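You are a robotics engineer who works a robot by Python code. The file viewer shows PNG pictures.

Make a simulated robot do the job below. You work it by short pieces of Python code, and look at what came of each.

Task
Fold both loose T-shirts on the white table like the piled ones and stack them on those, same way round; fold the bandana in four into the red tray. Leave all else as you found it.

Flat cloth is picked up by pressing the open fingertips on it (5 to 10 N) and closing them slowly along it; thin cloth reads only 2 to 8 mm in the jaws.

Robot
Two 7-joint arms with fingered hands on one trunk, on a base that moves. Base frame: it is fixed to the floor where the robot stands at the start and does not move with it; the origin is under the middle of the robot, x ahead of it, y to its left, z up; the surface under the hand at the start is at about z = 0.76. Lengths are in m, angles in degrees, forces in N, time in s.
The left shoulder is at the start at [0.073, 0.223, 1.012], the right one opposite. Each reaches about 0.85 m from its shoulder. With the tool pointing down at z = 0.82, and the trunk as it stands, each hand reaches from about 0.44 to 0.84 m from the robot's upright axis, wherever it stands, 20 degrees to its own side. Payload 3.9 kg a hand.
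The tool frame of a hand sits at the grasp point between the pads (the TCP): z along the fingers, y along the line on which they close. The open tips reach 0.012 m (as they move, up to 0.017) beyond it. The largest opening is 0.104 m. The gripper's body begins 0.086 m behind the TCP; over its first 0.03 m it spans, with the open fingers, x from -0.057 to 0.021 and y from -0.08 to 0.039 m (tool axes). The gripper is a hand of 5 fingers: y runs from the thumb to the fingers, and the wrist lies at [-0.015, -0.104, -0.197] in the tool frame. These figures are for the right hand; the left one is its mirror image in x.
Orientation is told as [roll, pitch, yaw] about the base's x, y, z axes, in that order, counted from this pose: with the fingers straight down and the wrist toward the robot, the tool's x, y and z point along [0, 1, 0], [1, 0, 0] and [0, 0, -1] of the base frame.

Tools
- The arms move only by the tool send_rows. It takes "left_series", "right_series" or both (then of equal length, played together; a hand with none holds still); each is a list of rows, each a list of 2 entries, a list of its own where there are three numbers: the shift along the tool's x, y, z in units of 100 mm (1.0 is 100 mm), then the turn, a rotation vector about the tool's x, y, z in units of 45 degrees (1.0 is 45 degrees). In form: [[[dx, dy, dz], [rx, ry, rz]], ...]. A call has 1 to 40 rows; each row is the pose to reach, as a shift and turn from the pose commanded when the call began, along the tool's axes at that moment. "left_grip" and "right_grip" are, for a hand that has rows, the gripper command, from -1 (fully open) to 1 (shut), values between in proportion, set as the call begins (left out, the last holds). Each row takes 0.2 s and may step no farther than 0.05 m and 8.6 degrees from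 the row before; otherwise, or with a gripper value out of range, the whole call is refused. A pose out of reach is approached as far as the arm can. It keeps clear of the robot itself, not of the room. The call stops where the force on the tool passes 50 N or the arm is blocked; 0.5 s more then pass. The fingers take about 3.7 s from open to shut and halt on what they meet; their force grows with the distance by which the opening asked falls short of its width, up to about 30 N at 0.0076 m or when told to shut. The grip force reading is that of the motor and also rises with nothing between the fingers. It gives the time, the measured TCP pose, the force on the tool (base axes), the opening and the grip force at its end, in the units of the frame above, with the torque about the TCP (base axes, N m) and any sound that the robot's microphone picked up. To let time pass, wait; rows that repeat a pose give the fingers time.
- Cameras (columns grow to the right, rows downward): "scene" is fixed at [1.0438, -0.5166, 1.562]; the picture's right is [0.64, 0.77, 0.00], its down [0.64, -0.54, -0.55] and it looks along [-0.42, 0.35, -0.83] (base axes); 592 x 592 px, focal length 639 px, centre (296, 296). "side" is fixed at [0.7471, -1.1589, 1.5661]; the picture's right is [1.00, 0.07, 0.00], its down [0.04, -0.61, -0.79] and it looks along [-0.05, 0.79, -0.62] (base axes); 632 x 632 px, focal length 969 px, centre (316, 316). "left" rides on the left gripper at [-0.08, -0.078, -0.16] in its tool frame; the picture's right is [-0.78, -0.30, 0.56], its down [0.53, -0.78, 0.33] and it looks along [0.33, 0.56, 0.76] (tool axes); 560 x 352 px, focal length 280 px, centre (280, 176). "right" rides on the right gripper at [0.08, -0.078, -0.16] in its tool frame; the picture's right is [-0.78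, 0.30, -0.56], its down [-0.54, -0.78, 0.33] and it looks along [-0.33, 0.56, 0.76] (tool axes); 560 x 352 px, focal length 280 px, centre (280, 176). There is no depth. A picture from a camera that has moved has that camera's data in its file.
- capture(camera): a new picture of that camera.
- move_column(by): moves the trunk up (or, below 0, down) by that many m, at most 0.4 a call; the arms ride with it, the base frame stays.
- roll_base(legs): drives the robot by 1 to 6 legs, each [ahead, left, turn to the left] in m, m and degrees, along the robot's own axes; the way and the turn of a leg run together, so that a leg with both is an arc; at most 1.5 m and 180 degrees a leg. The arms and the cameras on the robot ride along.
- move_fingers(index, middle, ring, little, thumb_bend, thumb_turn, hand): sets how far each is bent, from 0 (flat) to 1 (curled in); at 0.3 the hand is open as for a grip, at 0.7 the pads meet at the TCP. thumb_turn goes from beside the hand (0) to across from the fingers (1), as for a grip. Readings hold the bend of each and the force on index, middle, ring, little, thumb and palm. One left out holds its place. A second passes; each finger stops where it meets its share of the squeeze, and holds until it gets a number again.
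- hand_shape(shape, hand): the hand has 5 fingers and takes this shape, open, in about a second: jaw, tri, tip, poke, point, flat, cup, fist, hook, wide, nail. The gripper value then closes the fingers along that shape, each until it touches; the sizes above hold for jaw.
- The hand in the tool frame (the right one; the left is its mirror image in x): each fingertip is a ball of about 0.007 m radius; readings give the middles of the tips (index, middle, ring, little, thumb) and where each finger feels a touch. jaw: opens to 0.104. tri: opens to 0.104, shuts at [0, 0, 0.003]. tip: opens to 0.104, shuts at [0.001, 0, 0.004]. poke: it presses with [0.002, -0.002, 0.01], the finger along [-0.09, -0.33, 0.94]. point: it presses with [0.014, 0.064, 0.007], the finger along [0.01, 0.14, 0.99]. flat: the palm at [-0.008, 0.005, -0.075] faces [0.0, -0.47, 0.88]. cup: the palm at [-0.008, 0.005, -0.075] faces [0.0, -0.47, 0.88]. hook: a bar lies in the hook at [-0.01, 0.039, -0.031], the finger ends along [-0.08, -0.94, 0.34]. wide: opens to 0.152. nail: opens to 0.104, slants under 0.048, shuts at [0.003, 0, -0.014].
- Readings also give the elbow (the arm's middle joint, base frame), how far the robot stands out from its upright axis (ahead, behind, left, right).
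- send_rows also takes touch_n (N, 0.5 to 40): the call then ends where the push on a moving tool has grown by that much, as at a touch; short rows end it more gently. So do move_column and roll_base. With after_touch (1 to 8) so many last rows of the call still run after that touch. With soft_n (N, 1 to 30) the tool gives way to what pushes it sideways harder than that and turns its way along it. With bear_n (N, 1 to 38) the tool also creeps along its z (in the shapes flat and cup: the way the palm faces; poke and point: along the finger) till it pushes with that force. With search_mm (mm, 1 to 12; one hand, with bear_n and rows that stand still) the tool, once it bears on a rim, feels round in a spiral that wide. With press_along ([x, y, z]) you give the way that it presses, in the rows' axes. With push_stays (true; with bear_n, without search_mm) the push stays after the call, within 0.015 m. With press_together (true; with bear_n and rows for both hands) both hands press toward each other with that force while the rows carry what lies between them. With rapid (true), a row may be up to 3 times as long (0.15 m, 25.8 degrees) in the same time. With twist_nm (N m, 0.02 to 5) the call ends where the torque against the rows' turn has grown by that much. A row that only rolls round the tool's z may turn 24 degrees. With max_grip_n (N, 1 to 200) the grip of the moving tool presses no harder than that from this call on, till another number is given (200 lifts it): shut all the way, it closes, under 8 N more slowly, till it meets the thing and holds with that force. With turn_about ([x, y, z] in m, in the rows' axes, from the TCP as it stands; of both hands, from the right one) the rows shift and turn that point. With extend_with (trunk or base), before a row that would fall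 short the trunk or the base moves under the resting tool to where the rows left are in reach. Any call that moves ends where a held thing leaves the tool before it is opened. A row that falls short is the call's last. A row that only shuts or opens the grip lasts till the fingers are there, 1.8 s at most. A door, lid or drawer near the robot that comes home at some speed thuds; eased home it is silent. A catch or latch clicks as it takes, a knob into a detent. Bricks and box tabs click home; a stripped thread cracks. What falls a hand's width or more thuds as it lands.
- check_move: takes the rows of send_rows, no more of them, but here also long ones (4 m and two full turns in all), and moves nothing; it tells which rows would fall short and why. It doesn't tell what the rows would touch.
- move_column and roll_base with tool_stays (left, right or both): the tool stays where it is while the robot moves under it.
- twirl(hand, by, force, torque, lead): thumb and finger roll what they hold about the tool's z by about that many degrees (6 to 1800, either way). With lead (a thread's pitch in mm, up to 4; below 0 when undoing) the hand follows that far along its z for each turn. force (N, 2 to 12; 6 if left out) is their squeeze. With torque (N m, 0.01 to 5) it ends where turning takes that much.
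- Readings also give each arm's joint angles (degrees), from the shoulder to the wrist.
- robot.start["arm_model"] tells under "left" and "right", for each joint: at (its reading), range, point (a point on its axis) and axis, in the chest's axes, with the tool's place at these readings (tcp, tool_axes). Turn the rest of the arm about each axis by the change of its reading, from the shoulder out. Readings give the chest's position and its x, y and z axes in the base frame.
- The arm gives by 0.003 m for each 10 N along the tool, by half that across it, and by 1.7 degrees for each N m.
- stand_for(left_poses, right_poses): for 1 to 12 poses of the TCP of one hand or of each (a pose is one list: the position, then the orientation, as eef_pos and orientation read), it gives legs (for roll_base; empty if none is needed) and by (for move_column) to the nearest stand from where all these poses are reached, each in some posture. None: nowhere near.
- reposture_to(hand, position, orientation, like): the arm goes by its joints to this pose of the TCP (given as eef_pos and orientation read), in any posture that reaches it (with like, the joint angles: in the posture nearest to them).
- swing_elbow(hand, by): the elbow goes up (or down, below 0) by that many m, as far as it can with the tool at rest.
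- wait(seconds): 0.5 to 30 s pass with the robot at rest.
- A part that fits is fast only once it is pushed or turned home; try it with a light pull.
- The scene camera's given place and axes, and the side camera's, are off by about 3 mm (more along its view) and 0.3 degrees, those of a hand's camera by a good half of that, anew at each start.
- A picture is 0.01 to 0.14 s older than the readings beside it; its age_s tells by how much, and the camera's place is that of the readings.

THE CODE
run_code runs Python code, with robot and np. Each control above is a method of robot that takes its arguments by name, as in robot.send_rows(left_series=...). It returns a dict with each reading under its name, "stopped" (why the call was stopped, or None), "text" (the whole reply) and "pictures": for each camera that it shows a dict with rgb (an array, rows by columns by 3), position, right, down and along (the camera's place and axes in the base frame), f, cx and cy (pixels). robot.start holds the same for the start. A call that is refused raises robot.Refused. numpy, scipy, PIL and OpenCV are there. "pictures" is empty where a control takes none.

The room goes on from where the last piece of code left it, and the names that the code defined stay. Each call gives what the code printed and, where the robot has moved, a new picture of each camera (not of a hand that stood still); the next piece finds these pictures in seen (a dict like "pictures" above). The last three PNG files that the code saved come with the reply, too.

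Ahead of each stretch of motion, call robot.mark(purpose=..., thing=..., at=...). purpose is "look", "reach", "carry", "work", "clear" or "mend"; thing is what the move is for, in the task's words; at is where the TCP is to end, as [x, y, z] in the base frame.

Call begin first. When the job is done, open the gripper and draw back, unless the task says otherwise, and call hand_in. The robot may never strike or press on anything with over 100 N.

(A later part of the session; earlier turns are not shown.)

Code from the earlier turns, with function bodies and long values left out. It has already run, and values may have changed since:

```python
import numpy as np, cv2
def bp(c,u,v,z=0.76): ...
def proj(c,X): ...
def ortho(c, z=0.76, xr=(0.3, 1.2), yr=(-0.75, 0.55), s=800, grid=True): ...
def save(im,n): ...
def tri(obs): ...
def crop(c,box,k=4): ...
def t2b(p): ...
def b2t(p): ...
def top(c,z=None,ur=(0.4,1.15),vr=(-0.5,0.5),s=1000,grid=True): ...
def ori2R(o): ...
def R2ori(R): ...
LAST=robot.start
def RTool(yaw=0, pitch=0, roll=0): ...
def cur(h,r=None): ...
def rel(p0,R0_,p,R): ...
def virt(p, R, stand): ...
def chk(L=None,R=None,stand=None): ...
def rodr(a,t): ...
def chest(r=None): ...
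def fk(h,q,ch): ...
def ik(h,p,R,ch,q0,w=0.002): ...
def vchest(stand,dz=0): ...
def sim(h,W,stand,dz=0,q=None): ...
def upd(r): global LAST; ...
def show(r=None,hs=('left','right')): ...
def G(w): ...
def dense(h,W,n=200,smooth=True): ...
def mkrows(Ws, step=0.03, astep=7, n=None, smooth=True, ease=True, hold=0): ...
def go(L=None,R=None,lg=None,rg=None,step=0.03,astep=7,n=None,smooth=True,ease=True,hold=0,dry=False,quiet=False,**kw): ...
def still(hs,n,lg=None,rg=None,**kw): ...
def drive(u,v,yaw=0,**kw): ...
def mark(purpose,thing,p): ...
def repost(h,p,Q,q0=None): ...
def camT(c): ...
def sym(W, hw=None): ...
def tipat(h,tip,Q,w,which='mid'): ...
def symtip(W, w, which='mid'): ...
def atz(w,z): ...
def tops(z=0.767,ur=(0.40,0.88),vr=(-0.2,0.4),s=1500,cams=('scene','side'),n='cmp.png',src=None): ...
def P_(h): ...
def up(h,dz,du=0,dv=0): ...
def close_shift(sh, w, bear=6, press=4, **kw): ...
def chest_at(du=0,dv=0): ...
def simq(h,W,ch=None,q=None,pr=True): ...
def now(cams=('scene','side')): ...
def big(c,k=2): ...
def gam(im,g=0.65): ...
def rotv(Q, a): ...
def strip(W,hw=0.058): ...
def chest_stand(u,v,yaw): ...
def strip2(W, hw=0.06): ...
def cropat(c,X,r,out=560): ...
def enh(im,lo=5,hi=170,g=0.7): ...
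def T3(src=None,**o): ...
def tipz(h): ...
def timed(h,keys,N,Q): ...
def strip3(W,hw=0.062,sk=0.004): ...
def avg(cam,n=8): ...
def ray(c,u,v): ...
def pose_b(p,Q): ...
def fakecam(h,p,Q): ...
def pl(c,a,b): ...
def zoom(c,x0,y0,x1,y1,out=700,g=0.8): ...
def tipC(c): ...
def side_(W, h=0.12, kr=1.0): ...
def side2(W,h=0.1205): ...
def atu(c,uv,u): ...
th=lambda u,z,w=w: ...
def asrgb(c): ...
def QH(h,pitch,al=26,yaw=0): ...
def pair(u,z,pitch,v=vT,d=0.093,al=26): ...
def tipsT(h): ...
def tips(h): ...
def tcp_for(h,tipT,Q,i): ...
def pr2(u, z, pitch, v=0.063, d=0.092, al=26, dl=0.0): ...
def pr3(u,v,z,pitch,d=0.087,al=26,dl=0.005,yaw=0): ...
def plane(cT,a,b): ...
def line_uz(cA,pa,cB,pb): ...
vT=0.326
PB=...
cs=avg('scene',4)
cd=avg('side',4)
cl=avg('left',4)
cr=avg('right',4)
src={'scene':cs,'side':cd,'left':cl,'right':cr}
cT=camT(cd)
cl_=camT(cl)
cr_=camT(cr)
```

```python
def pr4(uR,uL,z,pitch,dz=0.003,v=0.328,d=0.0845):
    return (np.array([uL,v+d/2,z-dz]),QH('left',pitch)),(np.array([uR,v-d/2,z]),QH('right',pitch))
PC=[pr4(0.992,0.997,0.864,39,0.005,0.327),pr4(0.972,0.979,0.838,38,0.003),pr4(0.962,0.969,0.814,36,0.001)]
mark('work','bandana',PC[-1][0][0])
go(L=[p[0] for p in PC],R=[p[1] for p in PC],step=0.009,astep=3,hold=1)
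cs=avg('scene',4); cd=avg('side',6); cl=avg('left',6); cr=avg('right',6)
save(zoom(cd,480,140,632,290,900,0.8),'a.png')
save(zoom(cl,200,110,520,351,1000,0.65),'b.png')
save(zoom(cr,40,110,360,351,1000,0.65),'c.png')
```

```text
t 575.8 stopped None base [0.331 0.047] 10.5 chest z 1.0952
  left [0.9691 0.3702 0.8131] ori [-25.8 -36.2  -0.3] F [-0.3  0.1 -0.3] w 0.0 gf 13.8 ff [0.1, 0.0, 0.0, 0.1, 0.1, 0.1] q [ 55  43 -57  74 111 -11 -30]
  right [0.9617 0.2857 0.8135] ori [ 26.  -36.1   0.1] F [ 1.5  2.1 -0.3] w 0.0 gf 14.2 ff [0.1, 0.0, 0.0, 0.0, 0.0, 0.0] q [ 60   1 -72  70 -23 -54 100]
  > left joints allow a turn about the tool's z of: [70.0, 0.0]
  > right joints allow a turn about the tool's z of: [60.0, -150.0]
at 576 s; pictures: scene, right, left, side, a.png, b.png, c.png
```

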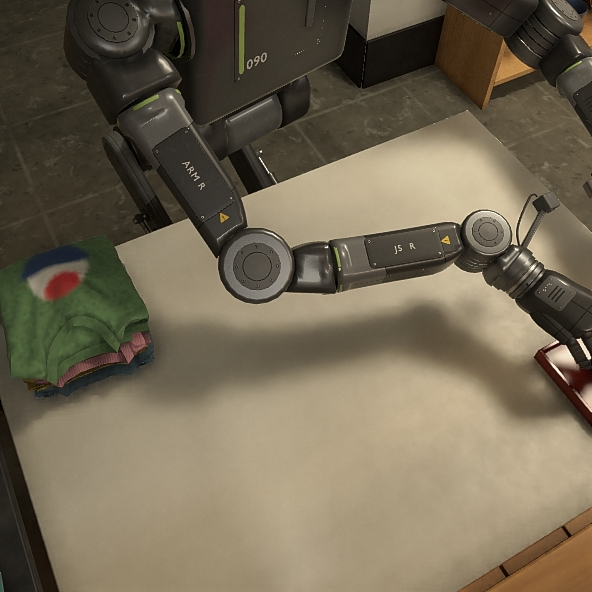

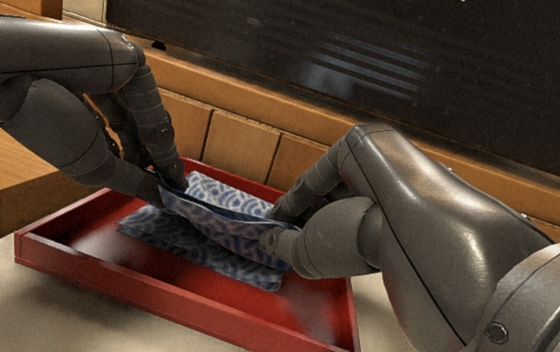

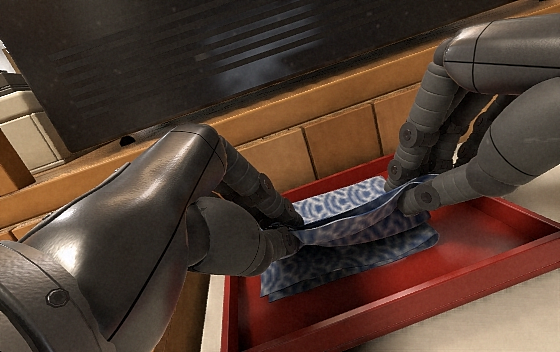

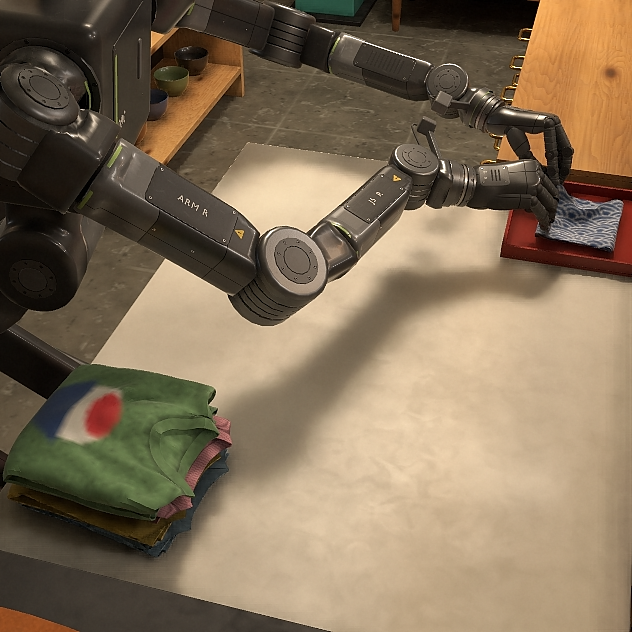

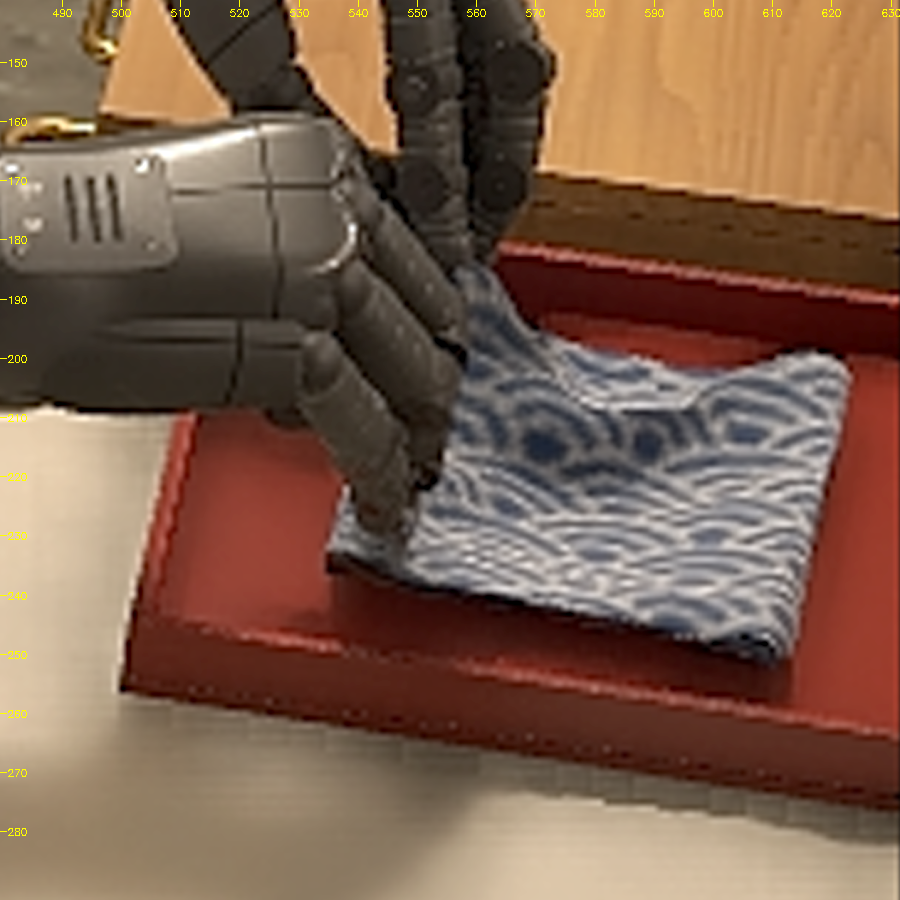

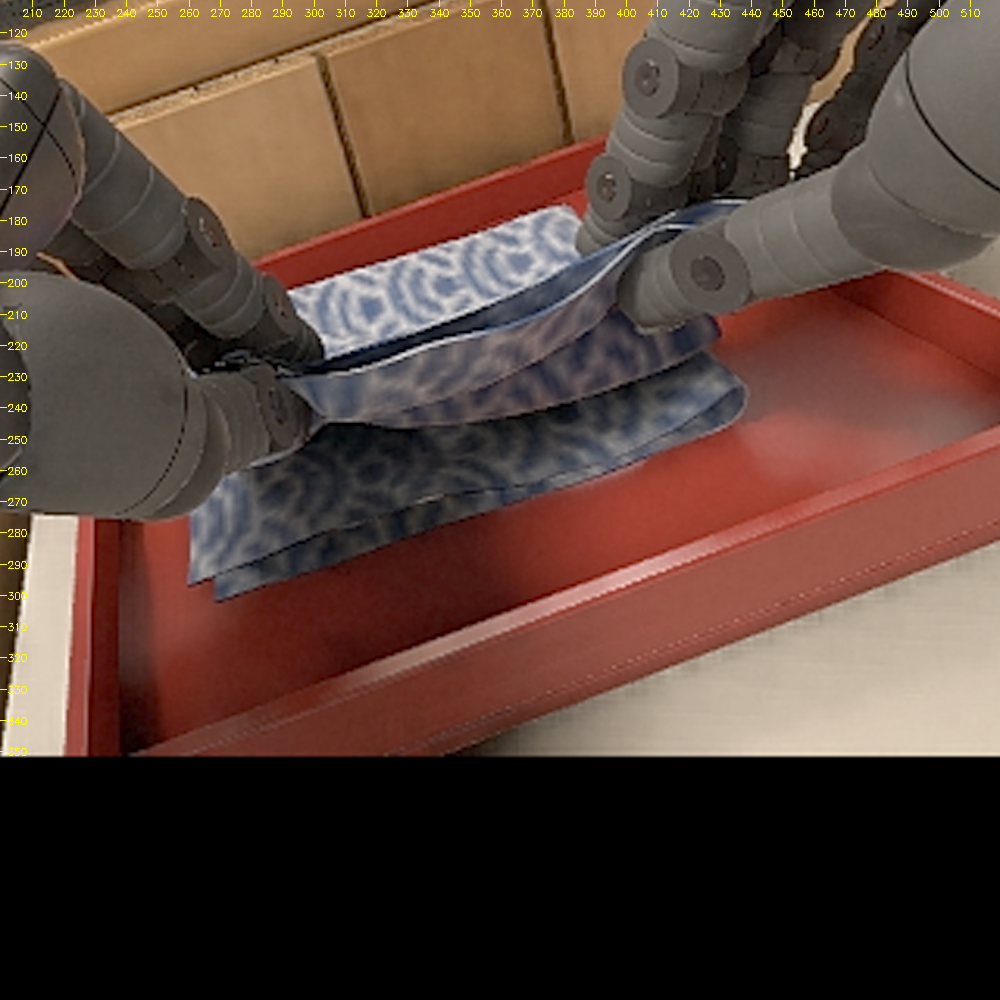

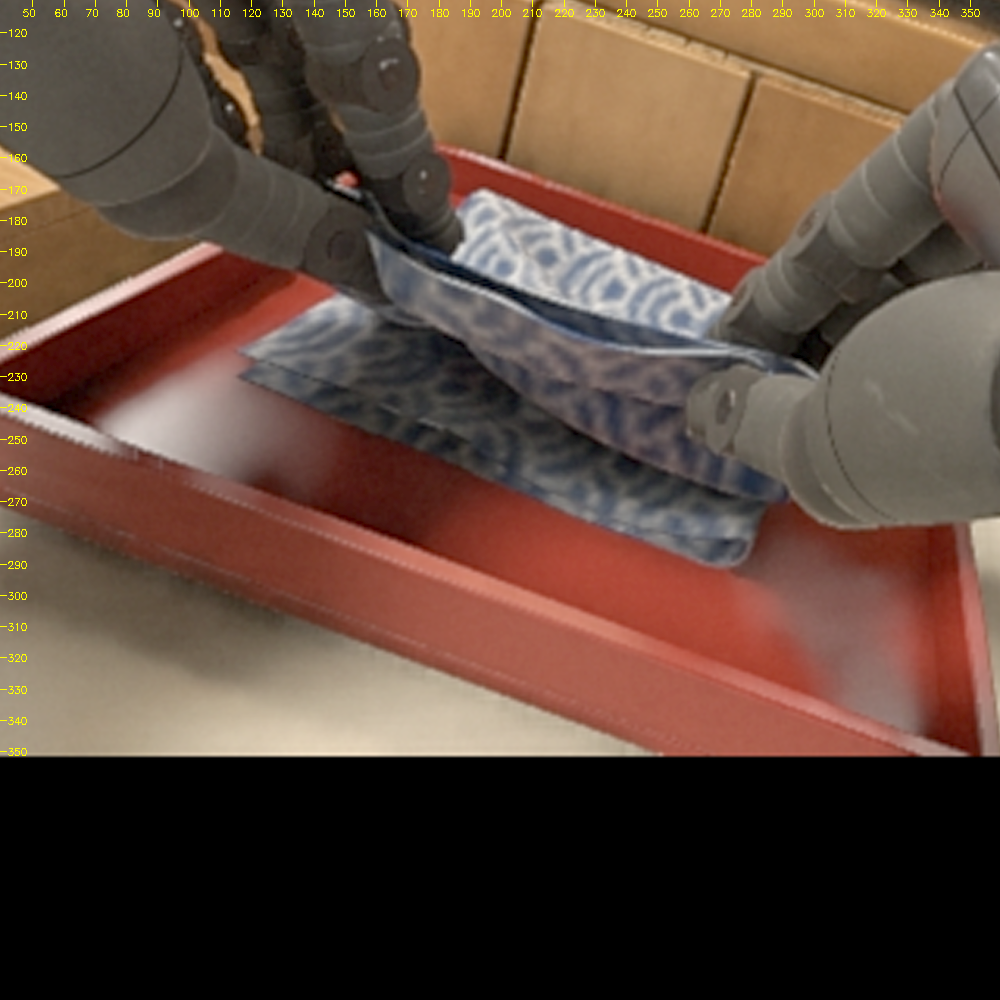

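```python
PD=[pr4(0.982,0.988,0.85,38,0.003),pr4(1.008,1.011,0.885,38,0.005),pr4(1.04,1.04,0.905,37,0.006),pr4(1.06,1.058,0.903,37,0.005),pr4(1.06,1.058,0.892,37,0.004)]
go(L=[p[0] for p in PD],R=[p[1] for p in PD],dry=True,step=0.012)
mark('mend','bandana',PD[-1][0][0])
go(L=[p[0] for p in PD],R=[p[1] for p in PD],step=0.011,astep=3,hold=1)
cs=avg('scene',2); cd=avg('side',6); cl=avg('left',6); cr=avg('right',6)
save(zoom(cd,480,140,632,290,900,0.8),'a.png')
save(zoom(cl,200,110,520,351,1000,0.65),'b.png')
save(zoom(cr,40,110,360,351,1000,0.65),'c.png')
```

```text
rows 15 ['every row is in reach']
t 579.3 stopped None base [0.331 0.047] 10.5 chest z 1.0954
  left [1.058  0.3708 0.8882] ori [-26.2 -37.1   0.4] F [-0.7 -0.1 -0.2] w 0.0 gf 14.1 ff [0.1, 0.0, 0.0, 0.0, 0.1, 0.1] q [ 70  30 -56  52 114 -20 -34]
  right [1.0604 0.2861 0.8923] ori [ 25.9 -37.5   0.2] F [ 1.2  1.8 -0.1] w 0.0 gf 14.2 ff [0.0, 0.0, 0.1, 0.0, 0.0, 0.1] q [ 77  -3 -76  50  -9 -42 100]
  > left joints allow a turn about the tool's z of: [30.0, 0.0]
  > right joints allow a turn about the tool's z of: [50.0, -80.0]
at 580 s; pictures: scene, right, left, side, a.png, b.png, c.png
```

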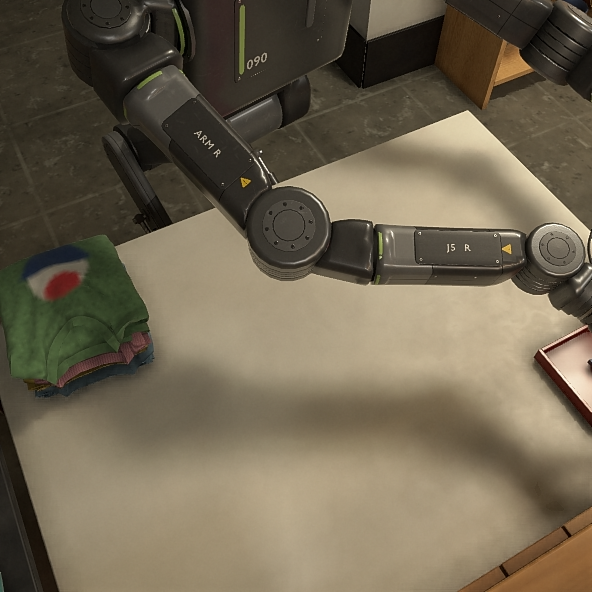

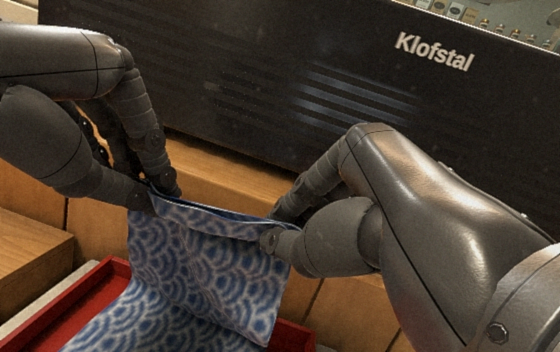

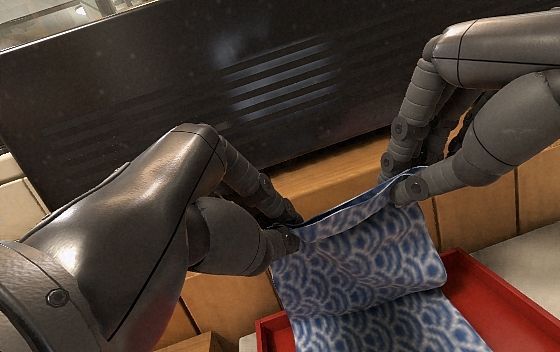

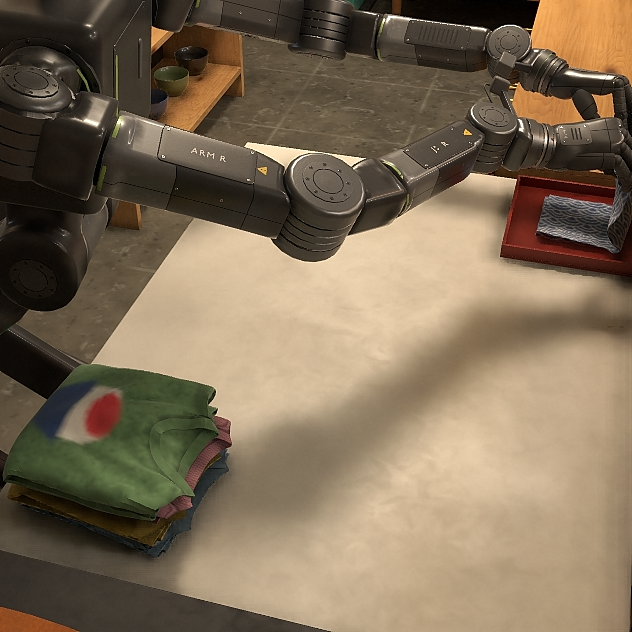

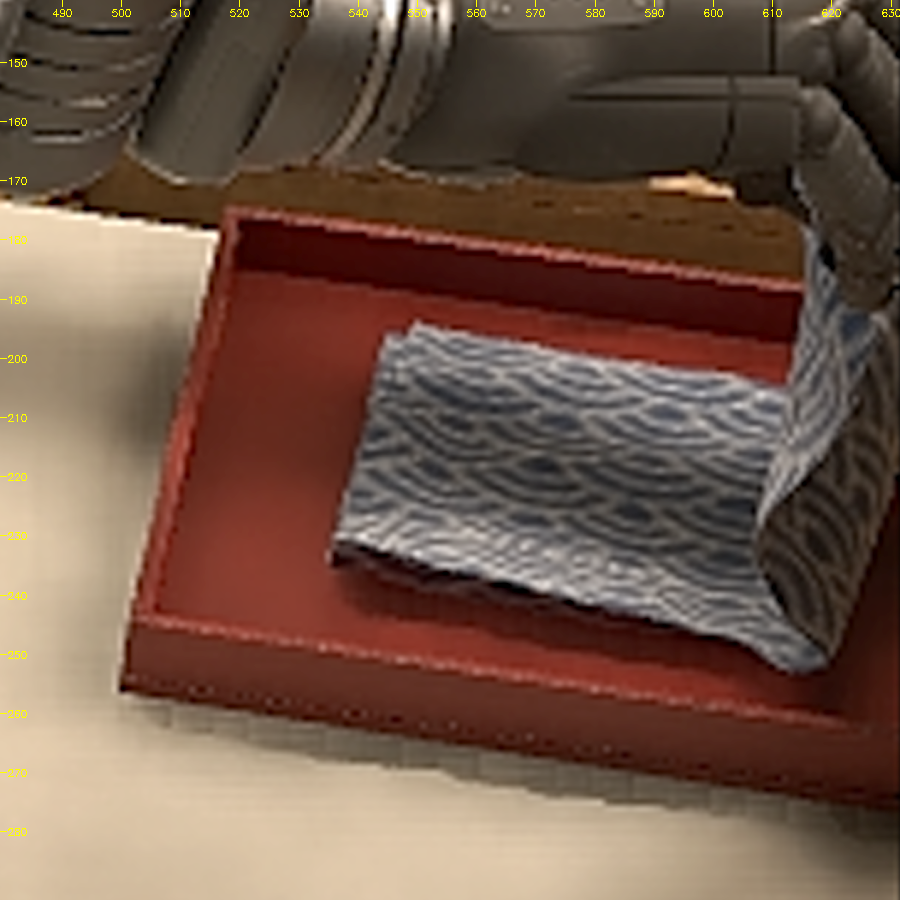

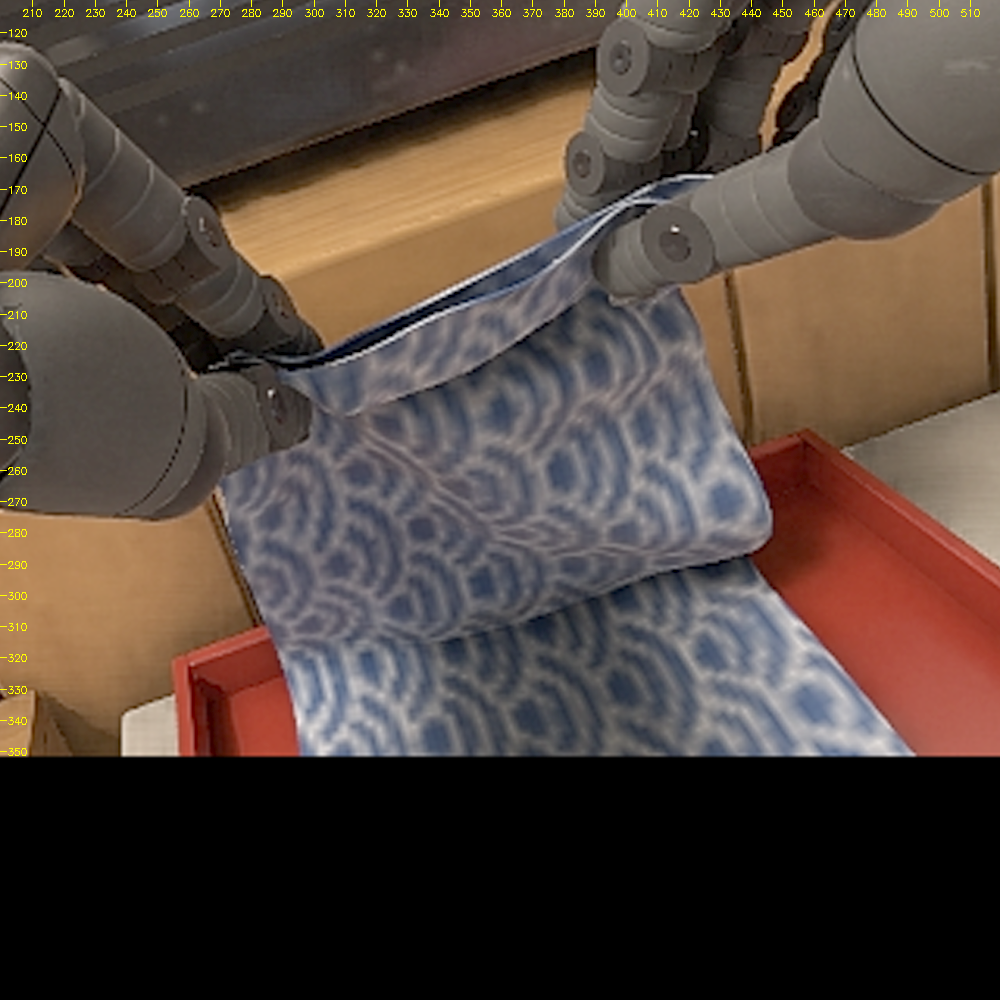

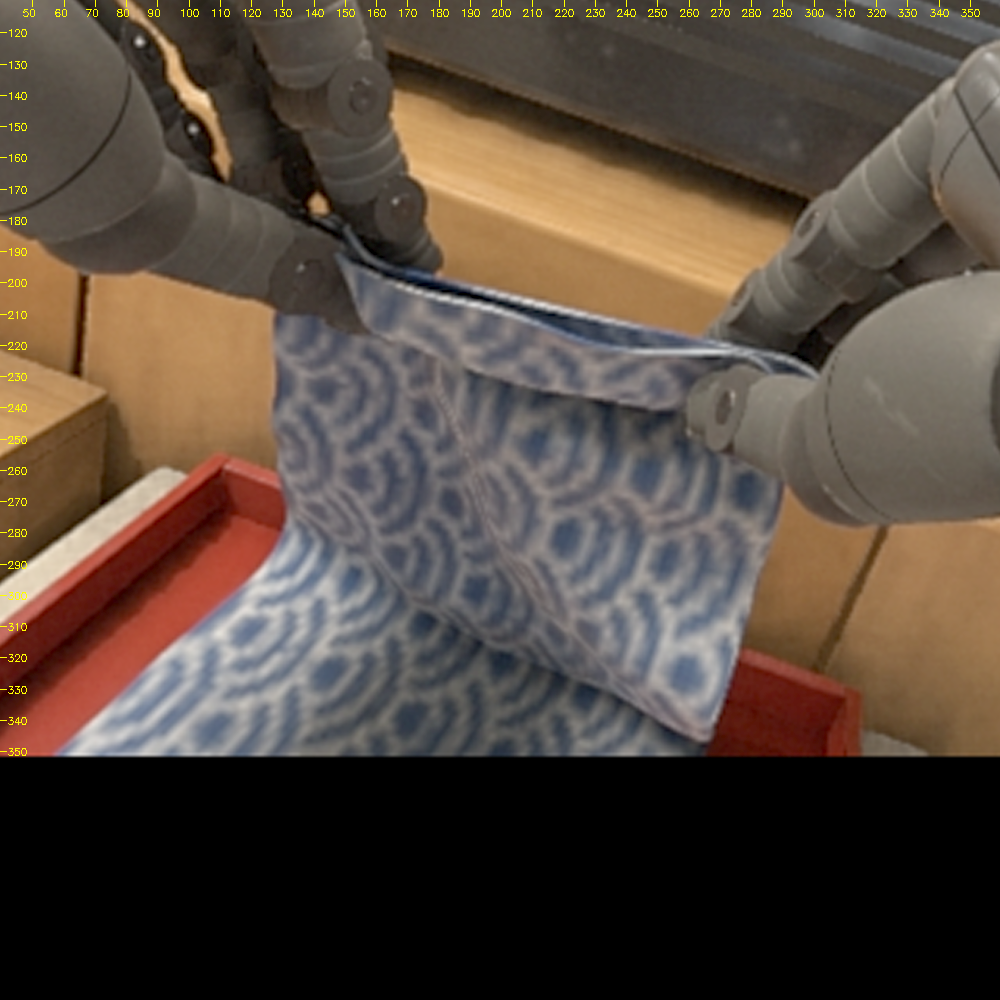

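```python
PE=[pr4(1.04,1.046,0.886,38,0.005,d=0.084),pr4(1.018,1.03,0.872,40,0.005,d=0.084),pr4(0.998,1.013,0.84,40,0.003,d=0.084),pr4(0.984,0.999,0.815,38,0.001,v=0.329,d=0.084),pr4(0.979,0.994,0.806,37,0.0,v=0.329,d=0.084)]
mark('work','bandana',PE[-1][0][0])
go(L=[p[0] for p in PE],R=[p[1] for p in PE],step=0.009,astep=3,hold=1)
cs=avg('scene',2); cd=avg('side',6); cl=avg('left',6); cr=avg('right',6)
save(zoom(cd,480,140,632,290,900,0.8),'a.png')
save(zoom(cl,200,110,520,351,1000,0.65),'b.png')
save(zoom(cr,40,110,360,351,1000,0.65),'c.png')
```

```text
t 583.2 stopped None base [0.331 0.047] 10.5 chest z 1.095
  left [0.9936 0.3709 0.8065] ori [-25.9 -37.1  -0.2] F [-0.5 -0.6  0. ] w 0.0 gf 14.2 ff [0.1, 0.1, 0.0, 0.0, 0.1, 0.0] q [ 55  37 -51  65 117 -15 -41]
  right [0.9781 0.2862 0.8064] ori [ 25.7 -36.7   0.1] F [1.1 2.4 0. ] w 0.0 gf 14.4 ff [0.1, 0.0, 0.0, 0.0, 0.0, 0.1] q [ 66   1 -81  65 -20 -53 109]
  > left joints allow a turn about the tool's z of: [50.0, 0.0]
  > right joints allow a turn about the tool's z of: [60.0, -130.0]
at 583 s; pictures: scene, right, left, side, a.png, b.png, c.png
```

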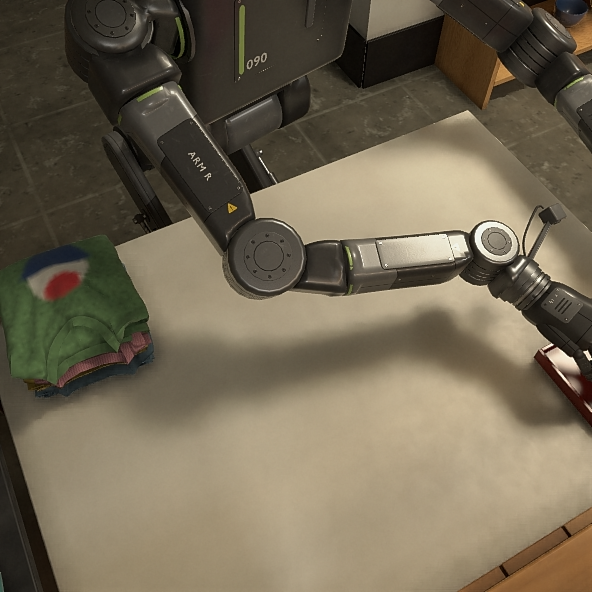

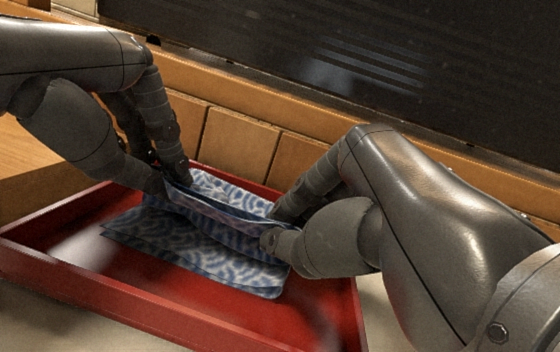

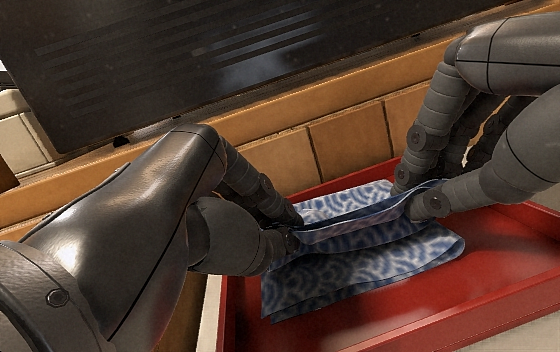

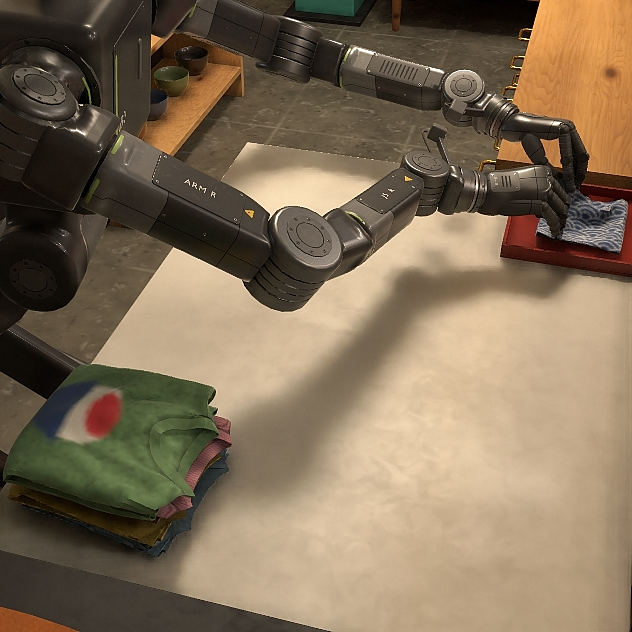

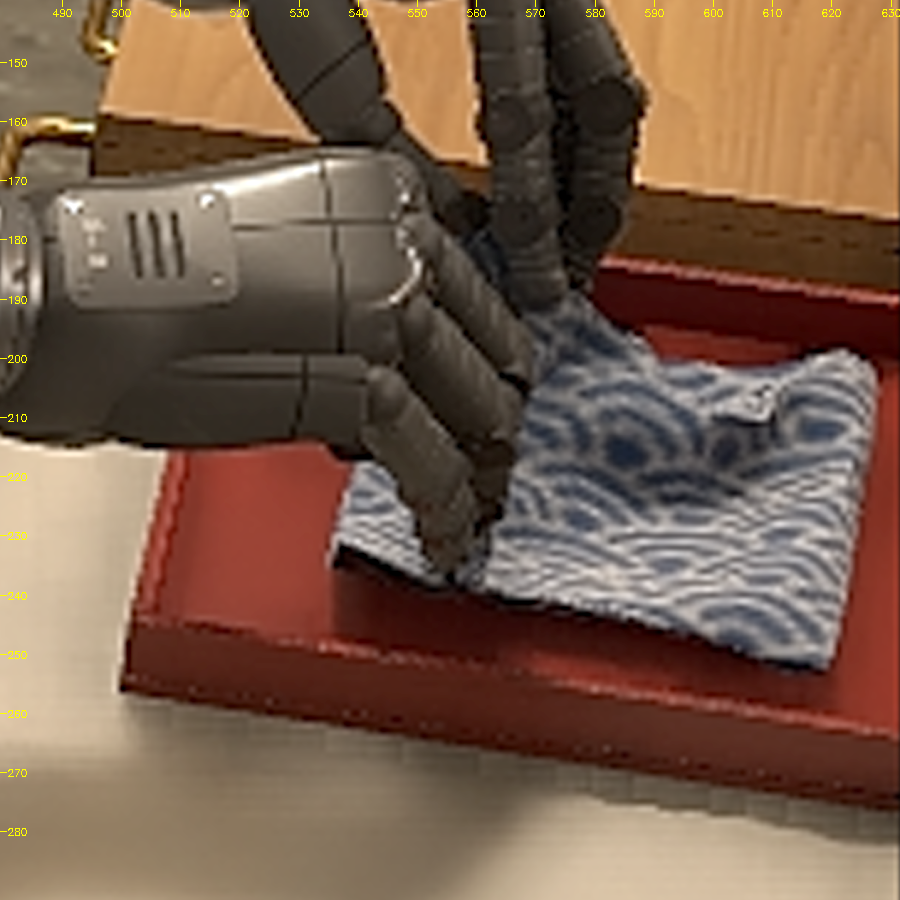

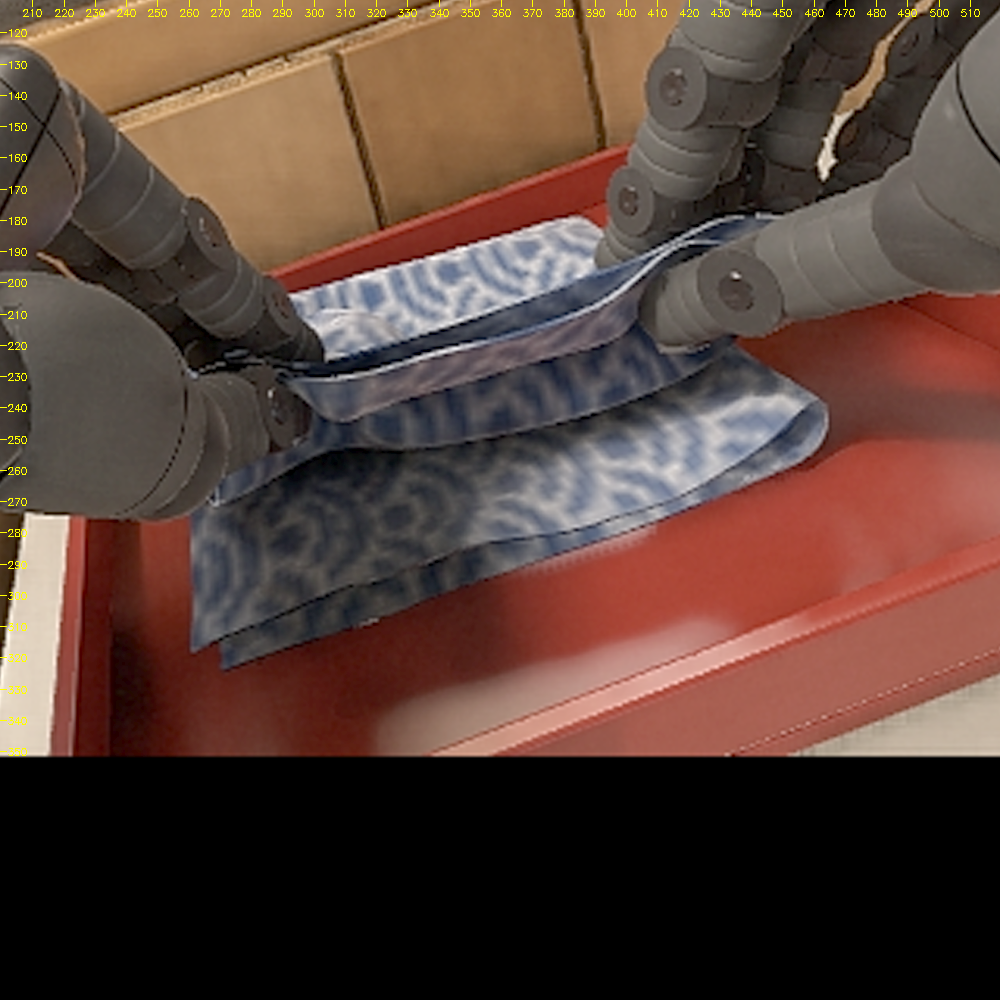

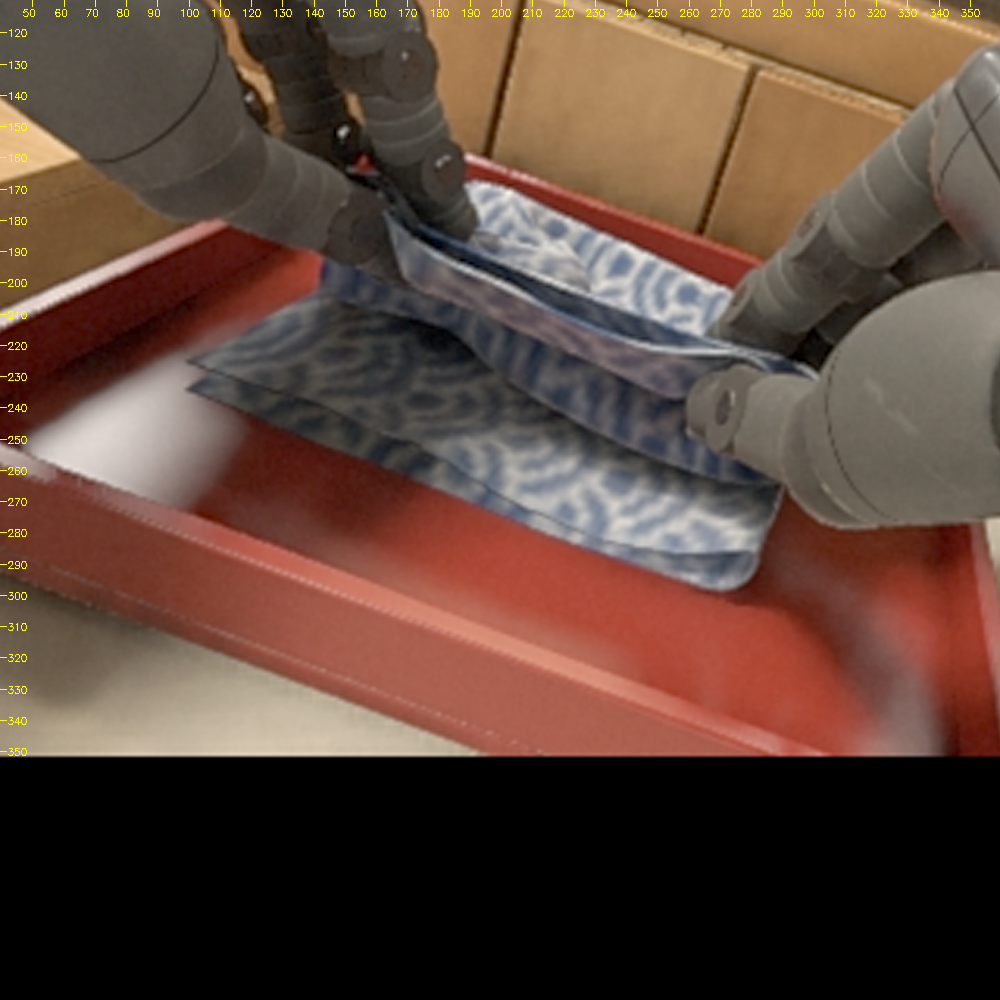

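```python
mark('clear','bandana',np.array([0.87,0.385,0.92]))
p=pr4(0.977,0.989,0.807,36,0.0,v=0.329,d=0.084)
go(L=[p[0]],R=[p[1]],n=3,ease=False,quiet=True)
p=pr4(0.974,0.986,0.811,35,0.0,v=0.329,d=0.085)
go(L=[p[0]],R=[p[1]],n=4,lg=G(0.022),rg=G(0.022),ease=False,quiet=True)
print(LAST['left_grip_width'],LAST['right_grip_width'],LAST['stopped'])
PF=[pr4(0.955,0.965,0.815,33,0,v=0.329,d=0.087),pr4(0.935,0.943,0.826,31,0,v=0.329,d=0.095),pr4(0.905,0.91,0.86,27,0,v=0.325,d=0.115),pr4(0.88,0.88,0.91,22,0,v=0.318,d=0.15)]
go(L=[p[0] for p in PF],R=[p[1] for p in PF],step=0.012,astep=3)
cs=avg('scene',2); cd=avg('side',6); cl=avg('left',6); cr=avg('right',6)
save(zoom(cd,480,140,632,290,900,0.8),'a.png')
save(zoom(cl,220,110,540,351,1000,0.65),'b.png')
save(zoom(cr,20,110,340,351,1000,0.65),'c.png')
```

```text
0.0226 0.0238 None
t 588.8 stopped None base [0.331 0.047] 10.5 chest z 1.0958
  left [0.8795 0.394  0.9094] ori [-26.4 -22.2   0.3] F [-0.2  0.1 -0.2] w 0.0227 gf 0.0 ff [0.1, 0.1, 0.1, 0.0, 0.0, 0.0] q [ 118   60 -130   98  117   -3    8]
  right [0.8798 0.2436 0.91  ] ori [ 25.6 -22.1   0.3] F [ 1.3  1.5 -0.5] w 0.0239 gf 0.1 ff [0.0, 0.0, 0.0, 0.0, 0.0, 0.0] q [ 72  11 -73 100   8 -80  94]
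  > left joints allow a turn about the tool's z of: [0.0, 0.0]
  > right joints allow a turn about the tool's z of: [100.0, -220.0]
at 589 s; pictures: scene, right, left, side, a.png, b.png, c.png
```

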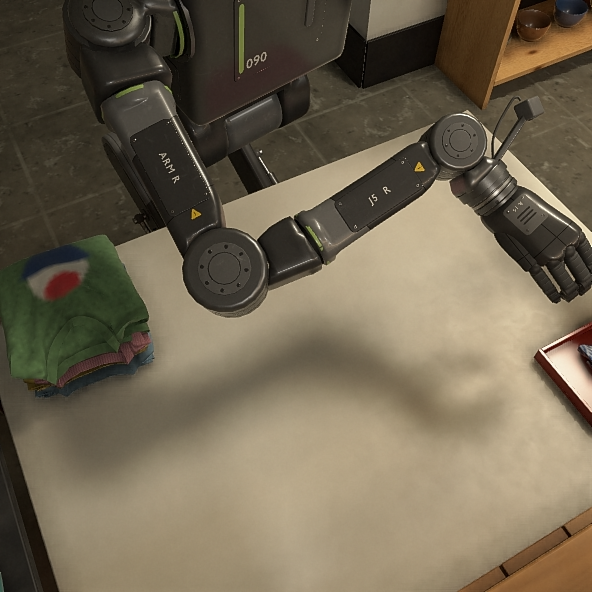

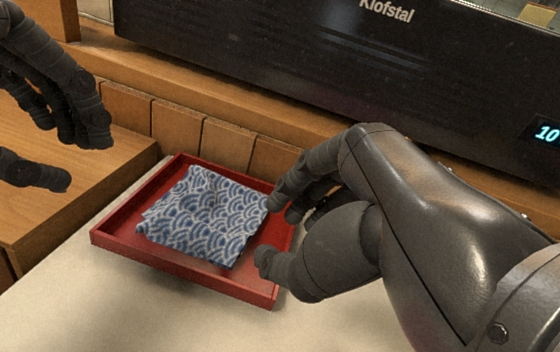

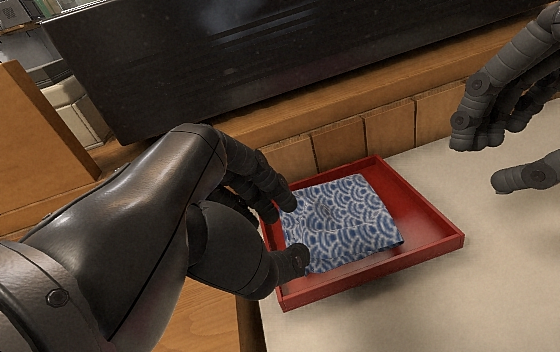

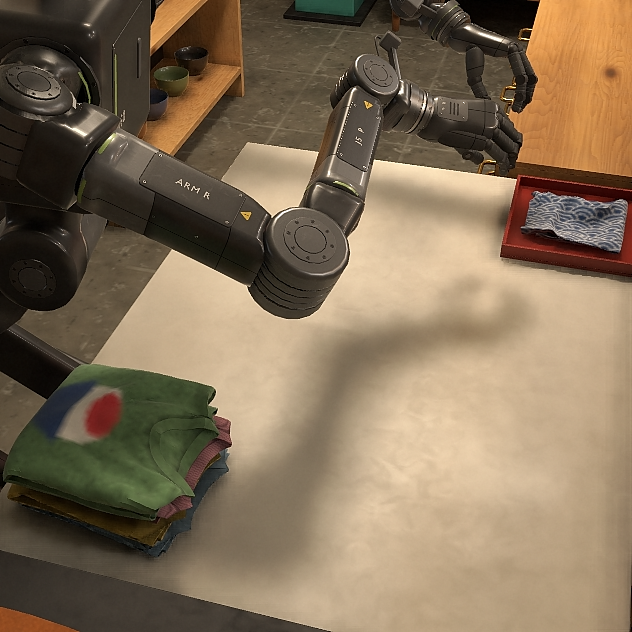

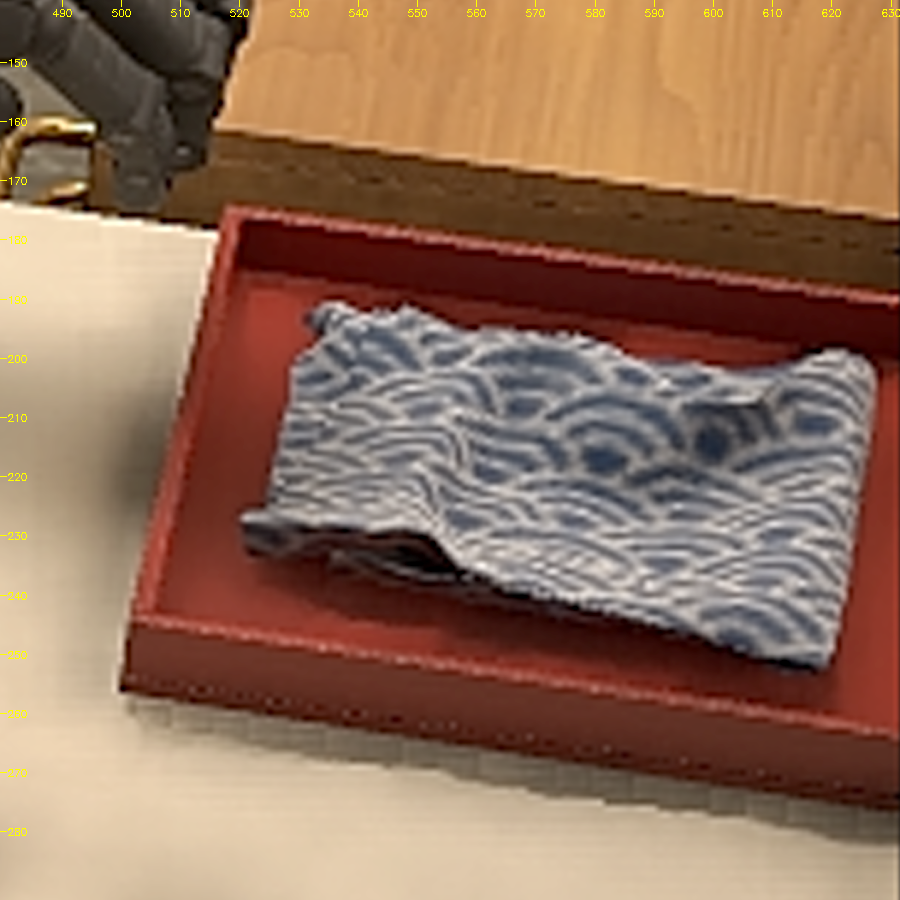

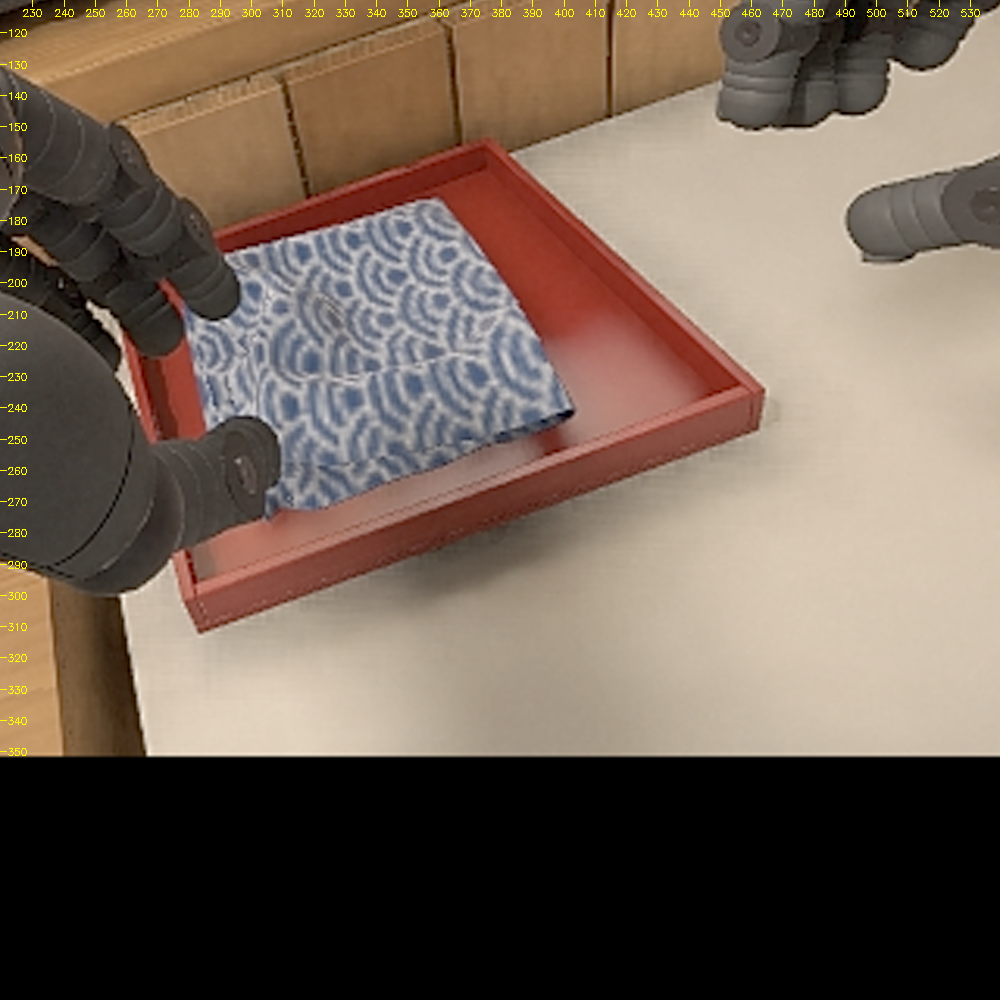

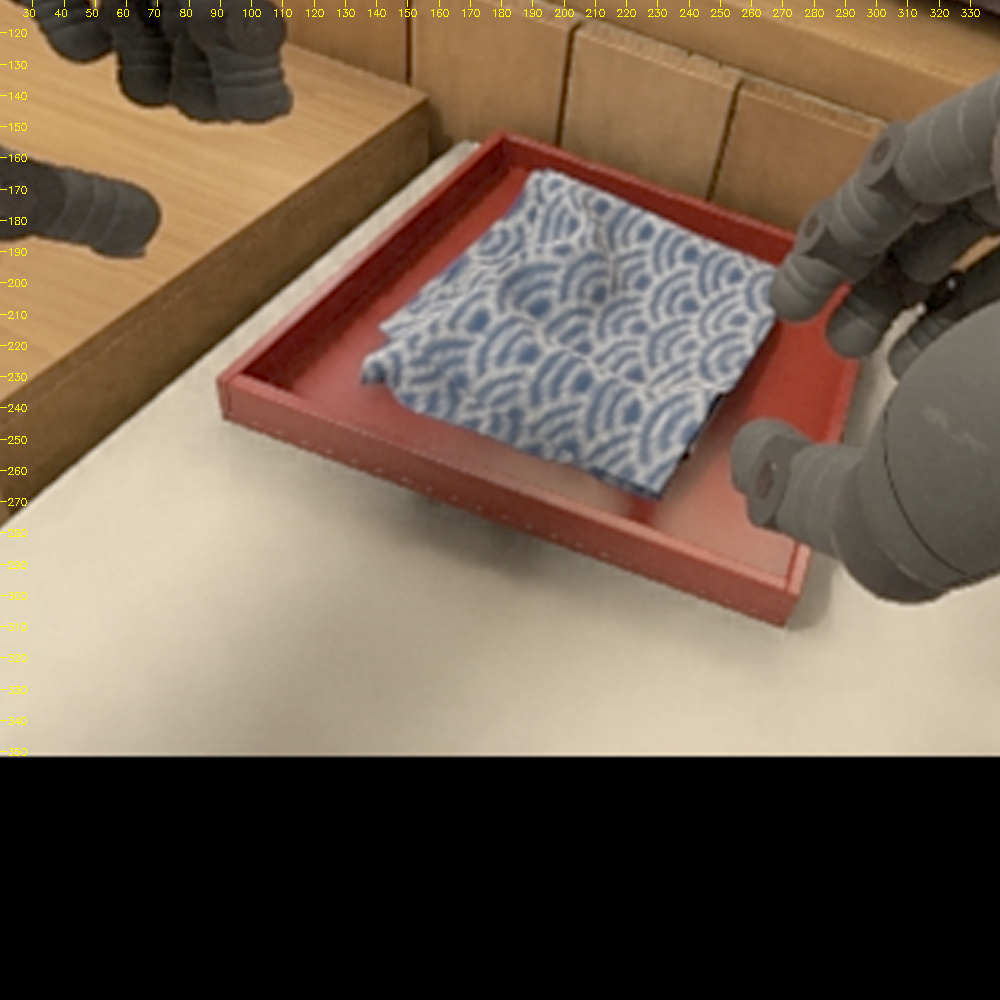

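```python
src={'scene':avg('scene',6),'side':cd,'left':cl,'right':cr}
print('near fold corner',T3(src,side=(521,229),left=(403,241),right=(231,267)))
print('near open corner (3rd layer)',T3(src,side=(531,193),left=(305,276),right=(135,230)))
print('near open corner (top)',T3(src,side=(547,191.5),right=(141,214)))
print('far fold corner',T3(src,side=(618,251),left=(360,173)))
print('far open corner',T3(src,side=(625,200),right=(191,165)))
print('arch fold side',T3(src,side=(550,229),right=(250,236),left=(389,212)))
print('bump',T3(src,side=(600,207),right=(212,190)))
a=top(cl,0.78,(0.89,1.12),(0.20,0.45),2400); b=top(cr,0.78,(0.89,1.12),(0.20,0.45),2400); c=top(cd,0.78,(0.89,1.12),(0.20,0.45),2400)
save(np.hstack([np.asarray(a),np.asarray(b),np.asarray(c)]),'a.png')
save(zoom(cr,125,150,285,280,1000,0.7),'b.png')
save(zoom(cl,270,160,415,285,1000,0.7),'c.png')
```

```text
[0.933 0.275 0.78 ] [[0.3, 0.3], [1.0, -0.9], [-1.6, 0.2]]
near fold corner [0.93313517 0.27529418 0.7797456 ]
[0.936 0.392 0.776] [[0.5, -0.1], [0.3, -0.7], [-1.0, 0.9]]
near open corner (3rd layer) [0.9362419  0.3918686  0.77605103]
[0.96  0.399 0.778] [[0.1, -0.1], [-0.0, 0.2]]
near open corner (top) [0.95966048 0.39920386 0.77840152]
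[1.074 0.261 0.777] [[0.2, -0.1], [0.1, 0.1]]
far fold corner [1.07410966 0.26065344 0.77693152]
[1.078 0.396 0.783] [[-0.3, 0.5], [-0.1, -0.6]]
far open corner [1.07765248 0.39613578 0.7832309 ]
[0.974 0.269 0.79 ] [[-0.2, 0.8], [-2.3, 1.3], [0.1, -2.9]]
arch fold side [0.97385375 0.26943721 0.78989701]
[1.038 0.345 0.79 ] [[-2.4, 2.7], [-0.3, -3.7]]
bump [1.03827896 0.34498073 0.79033332]
at 589 s; pictures: a.png, b.png, c.png
```

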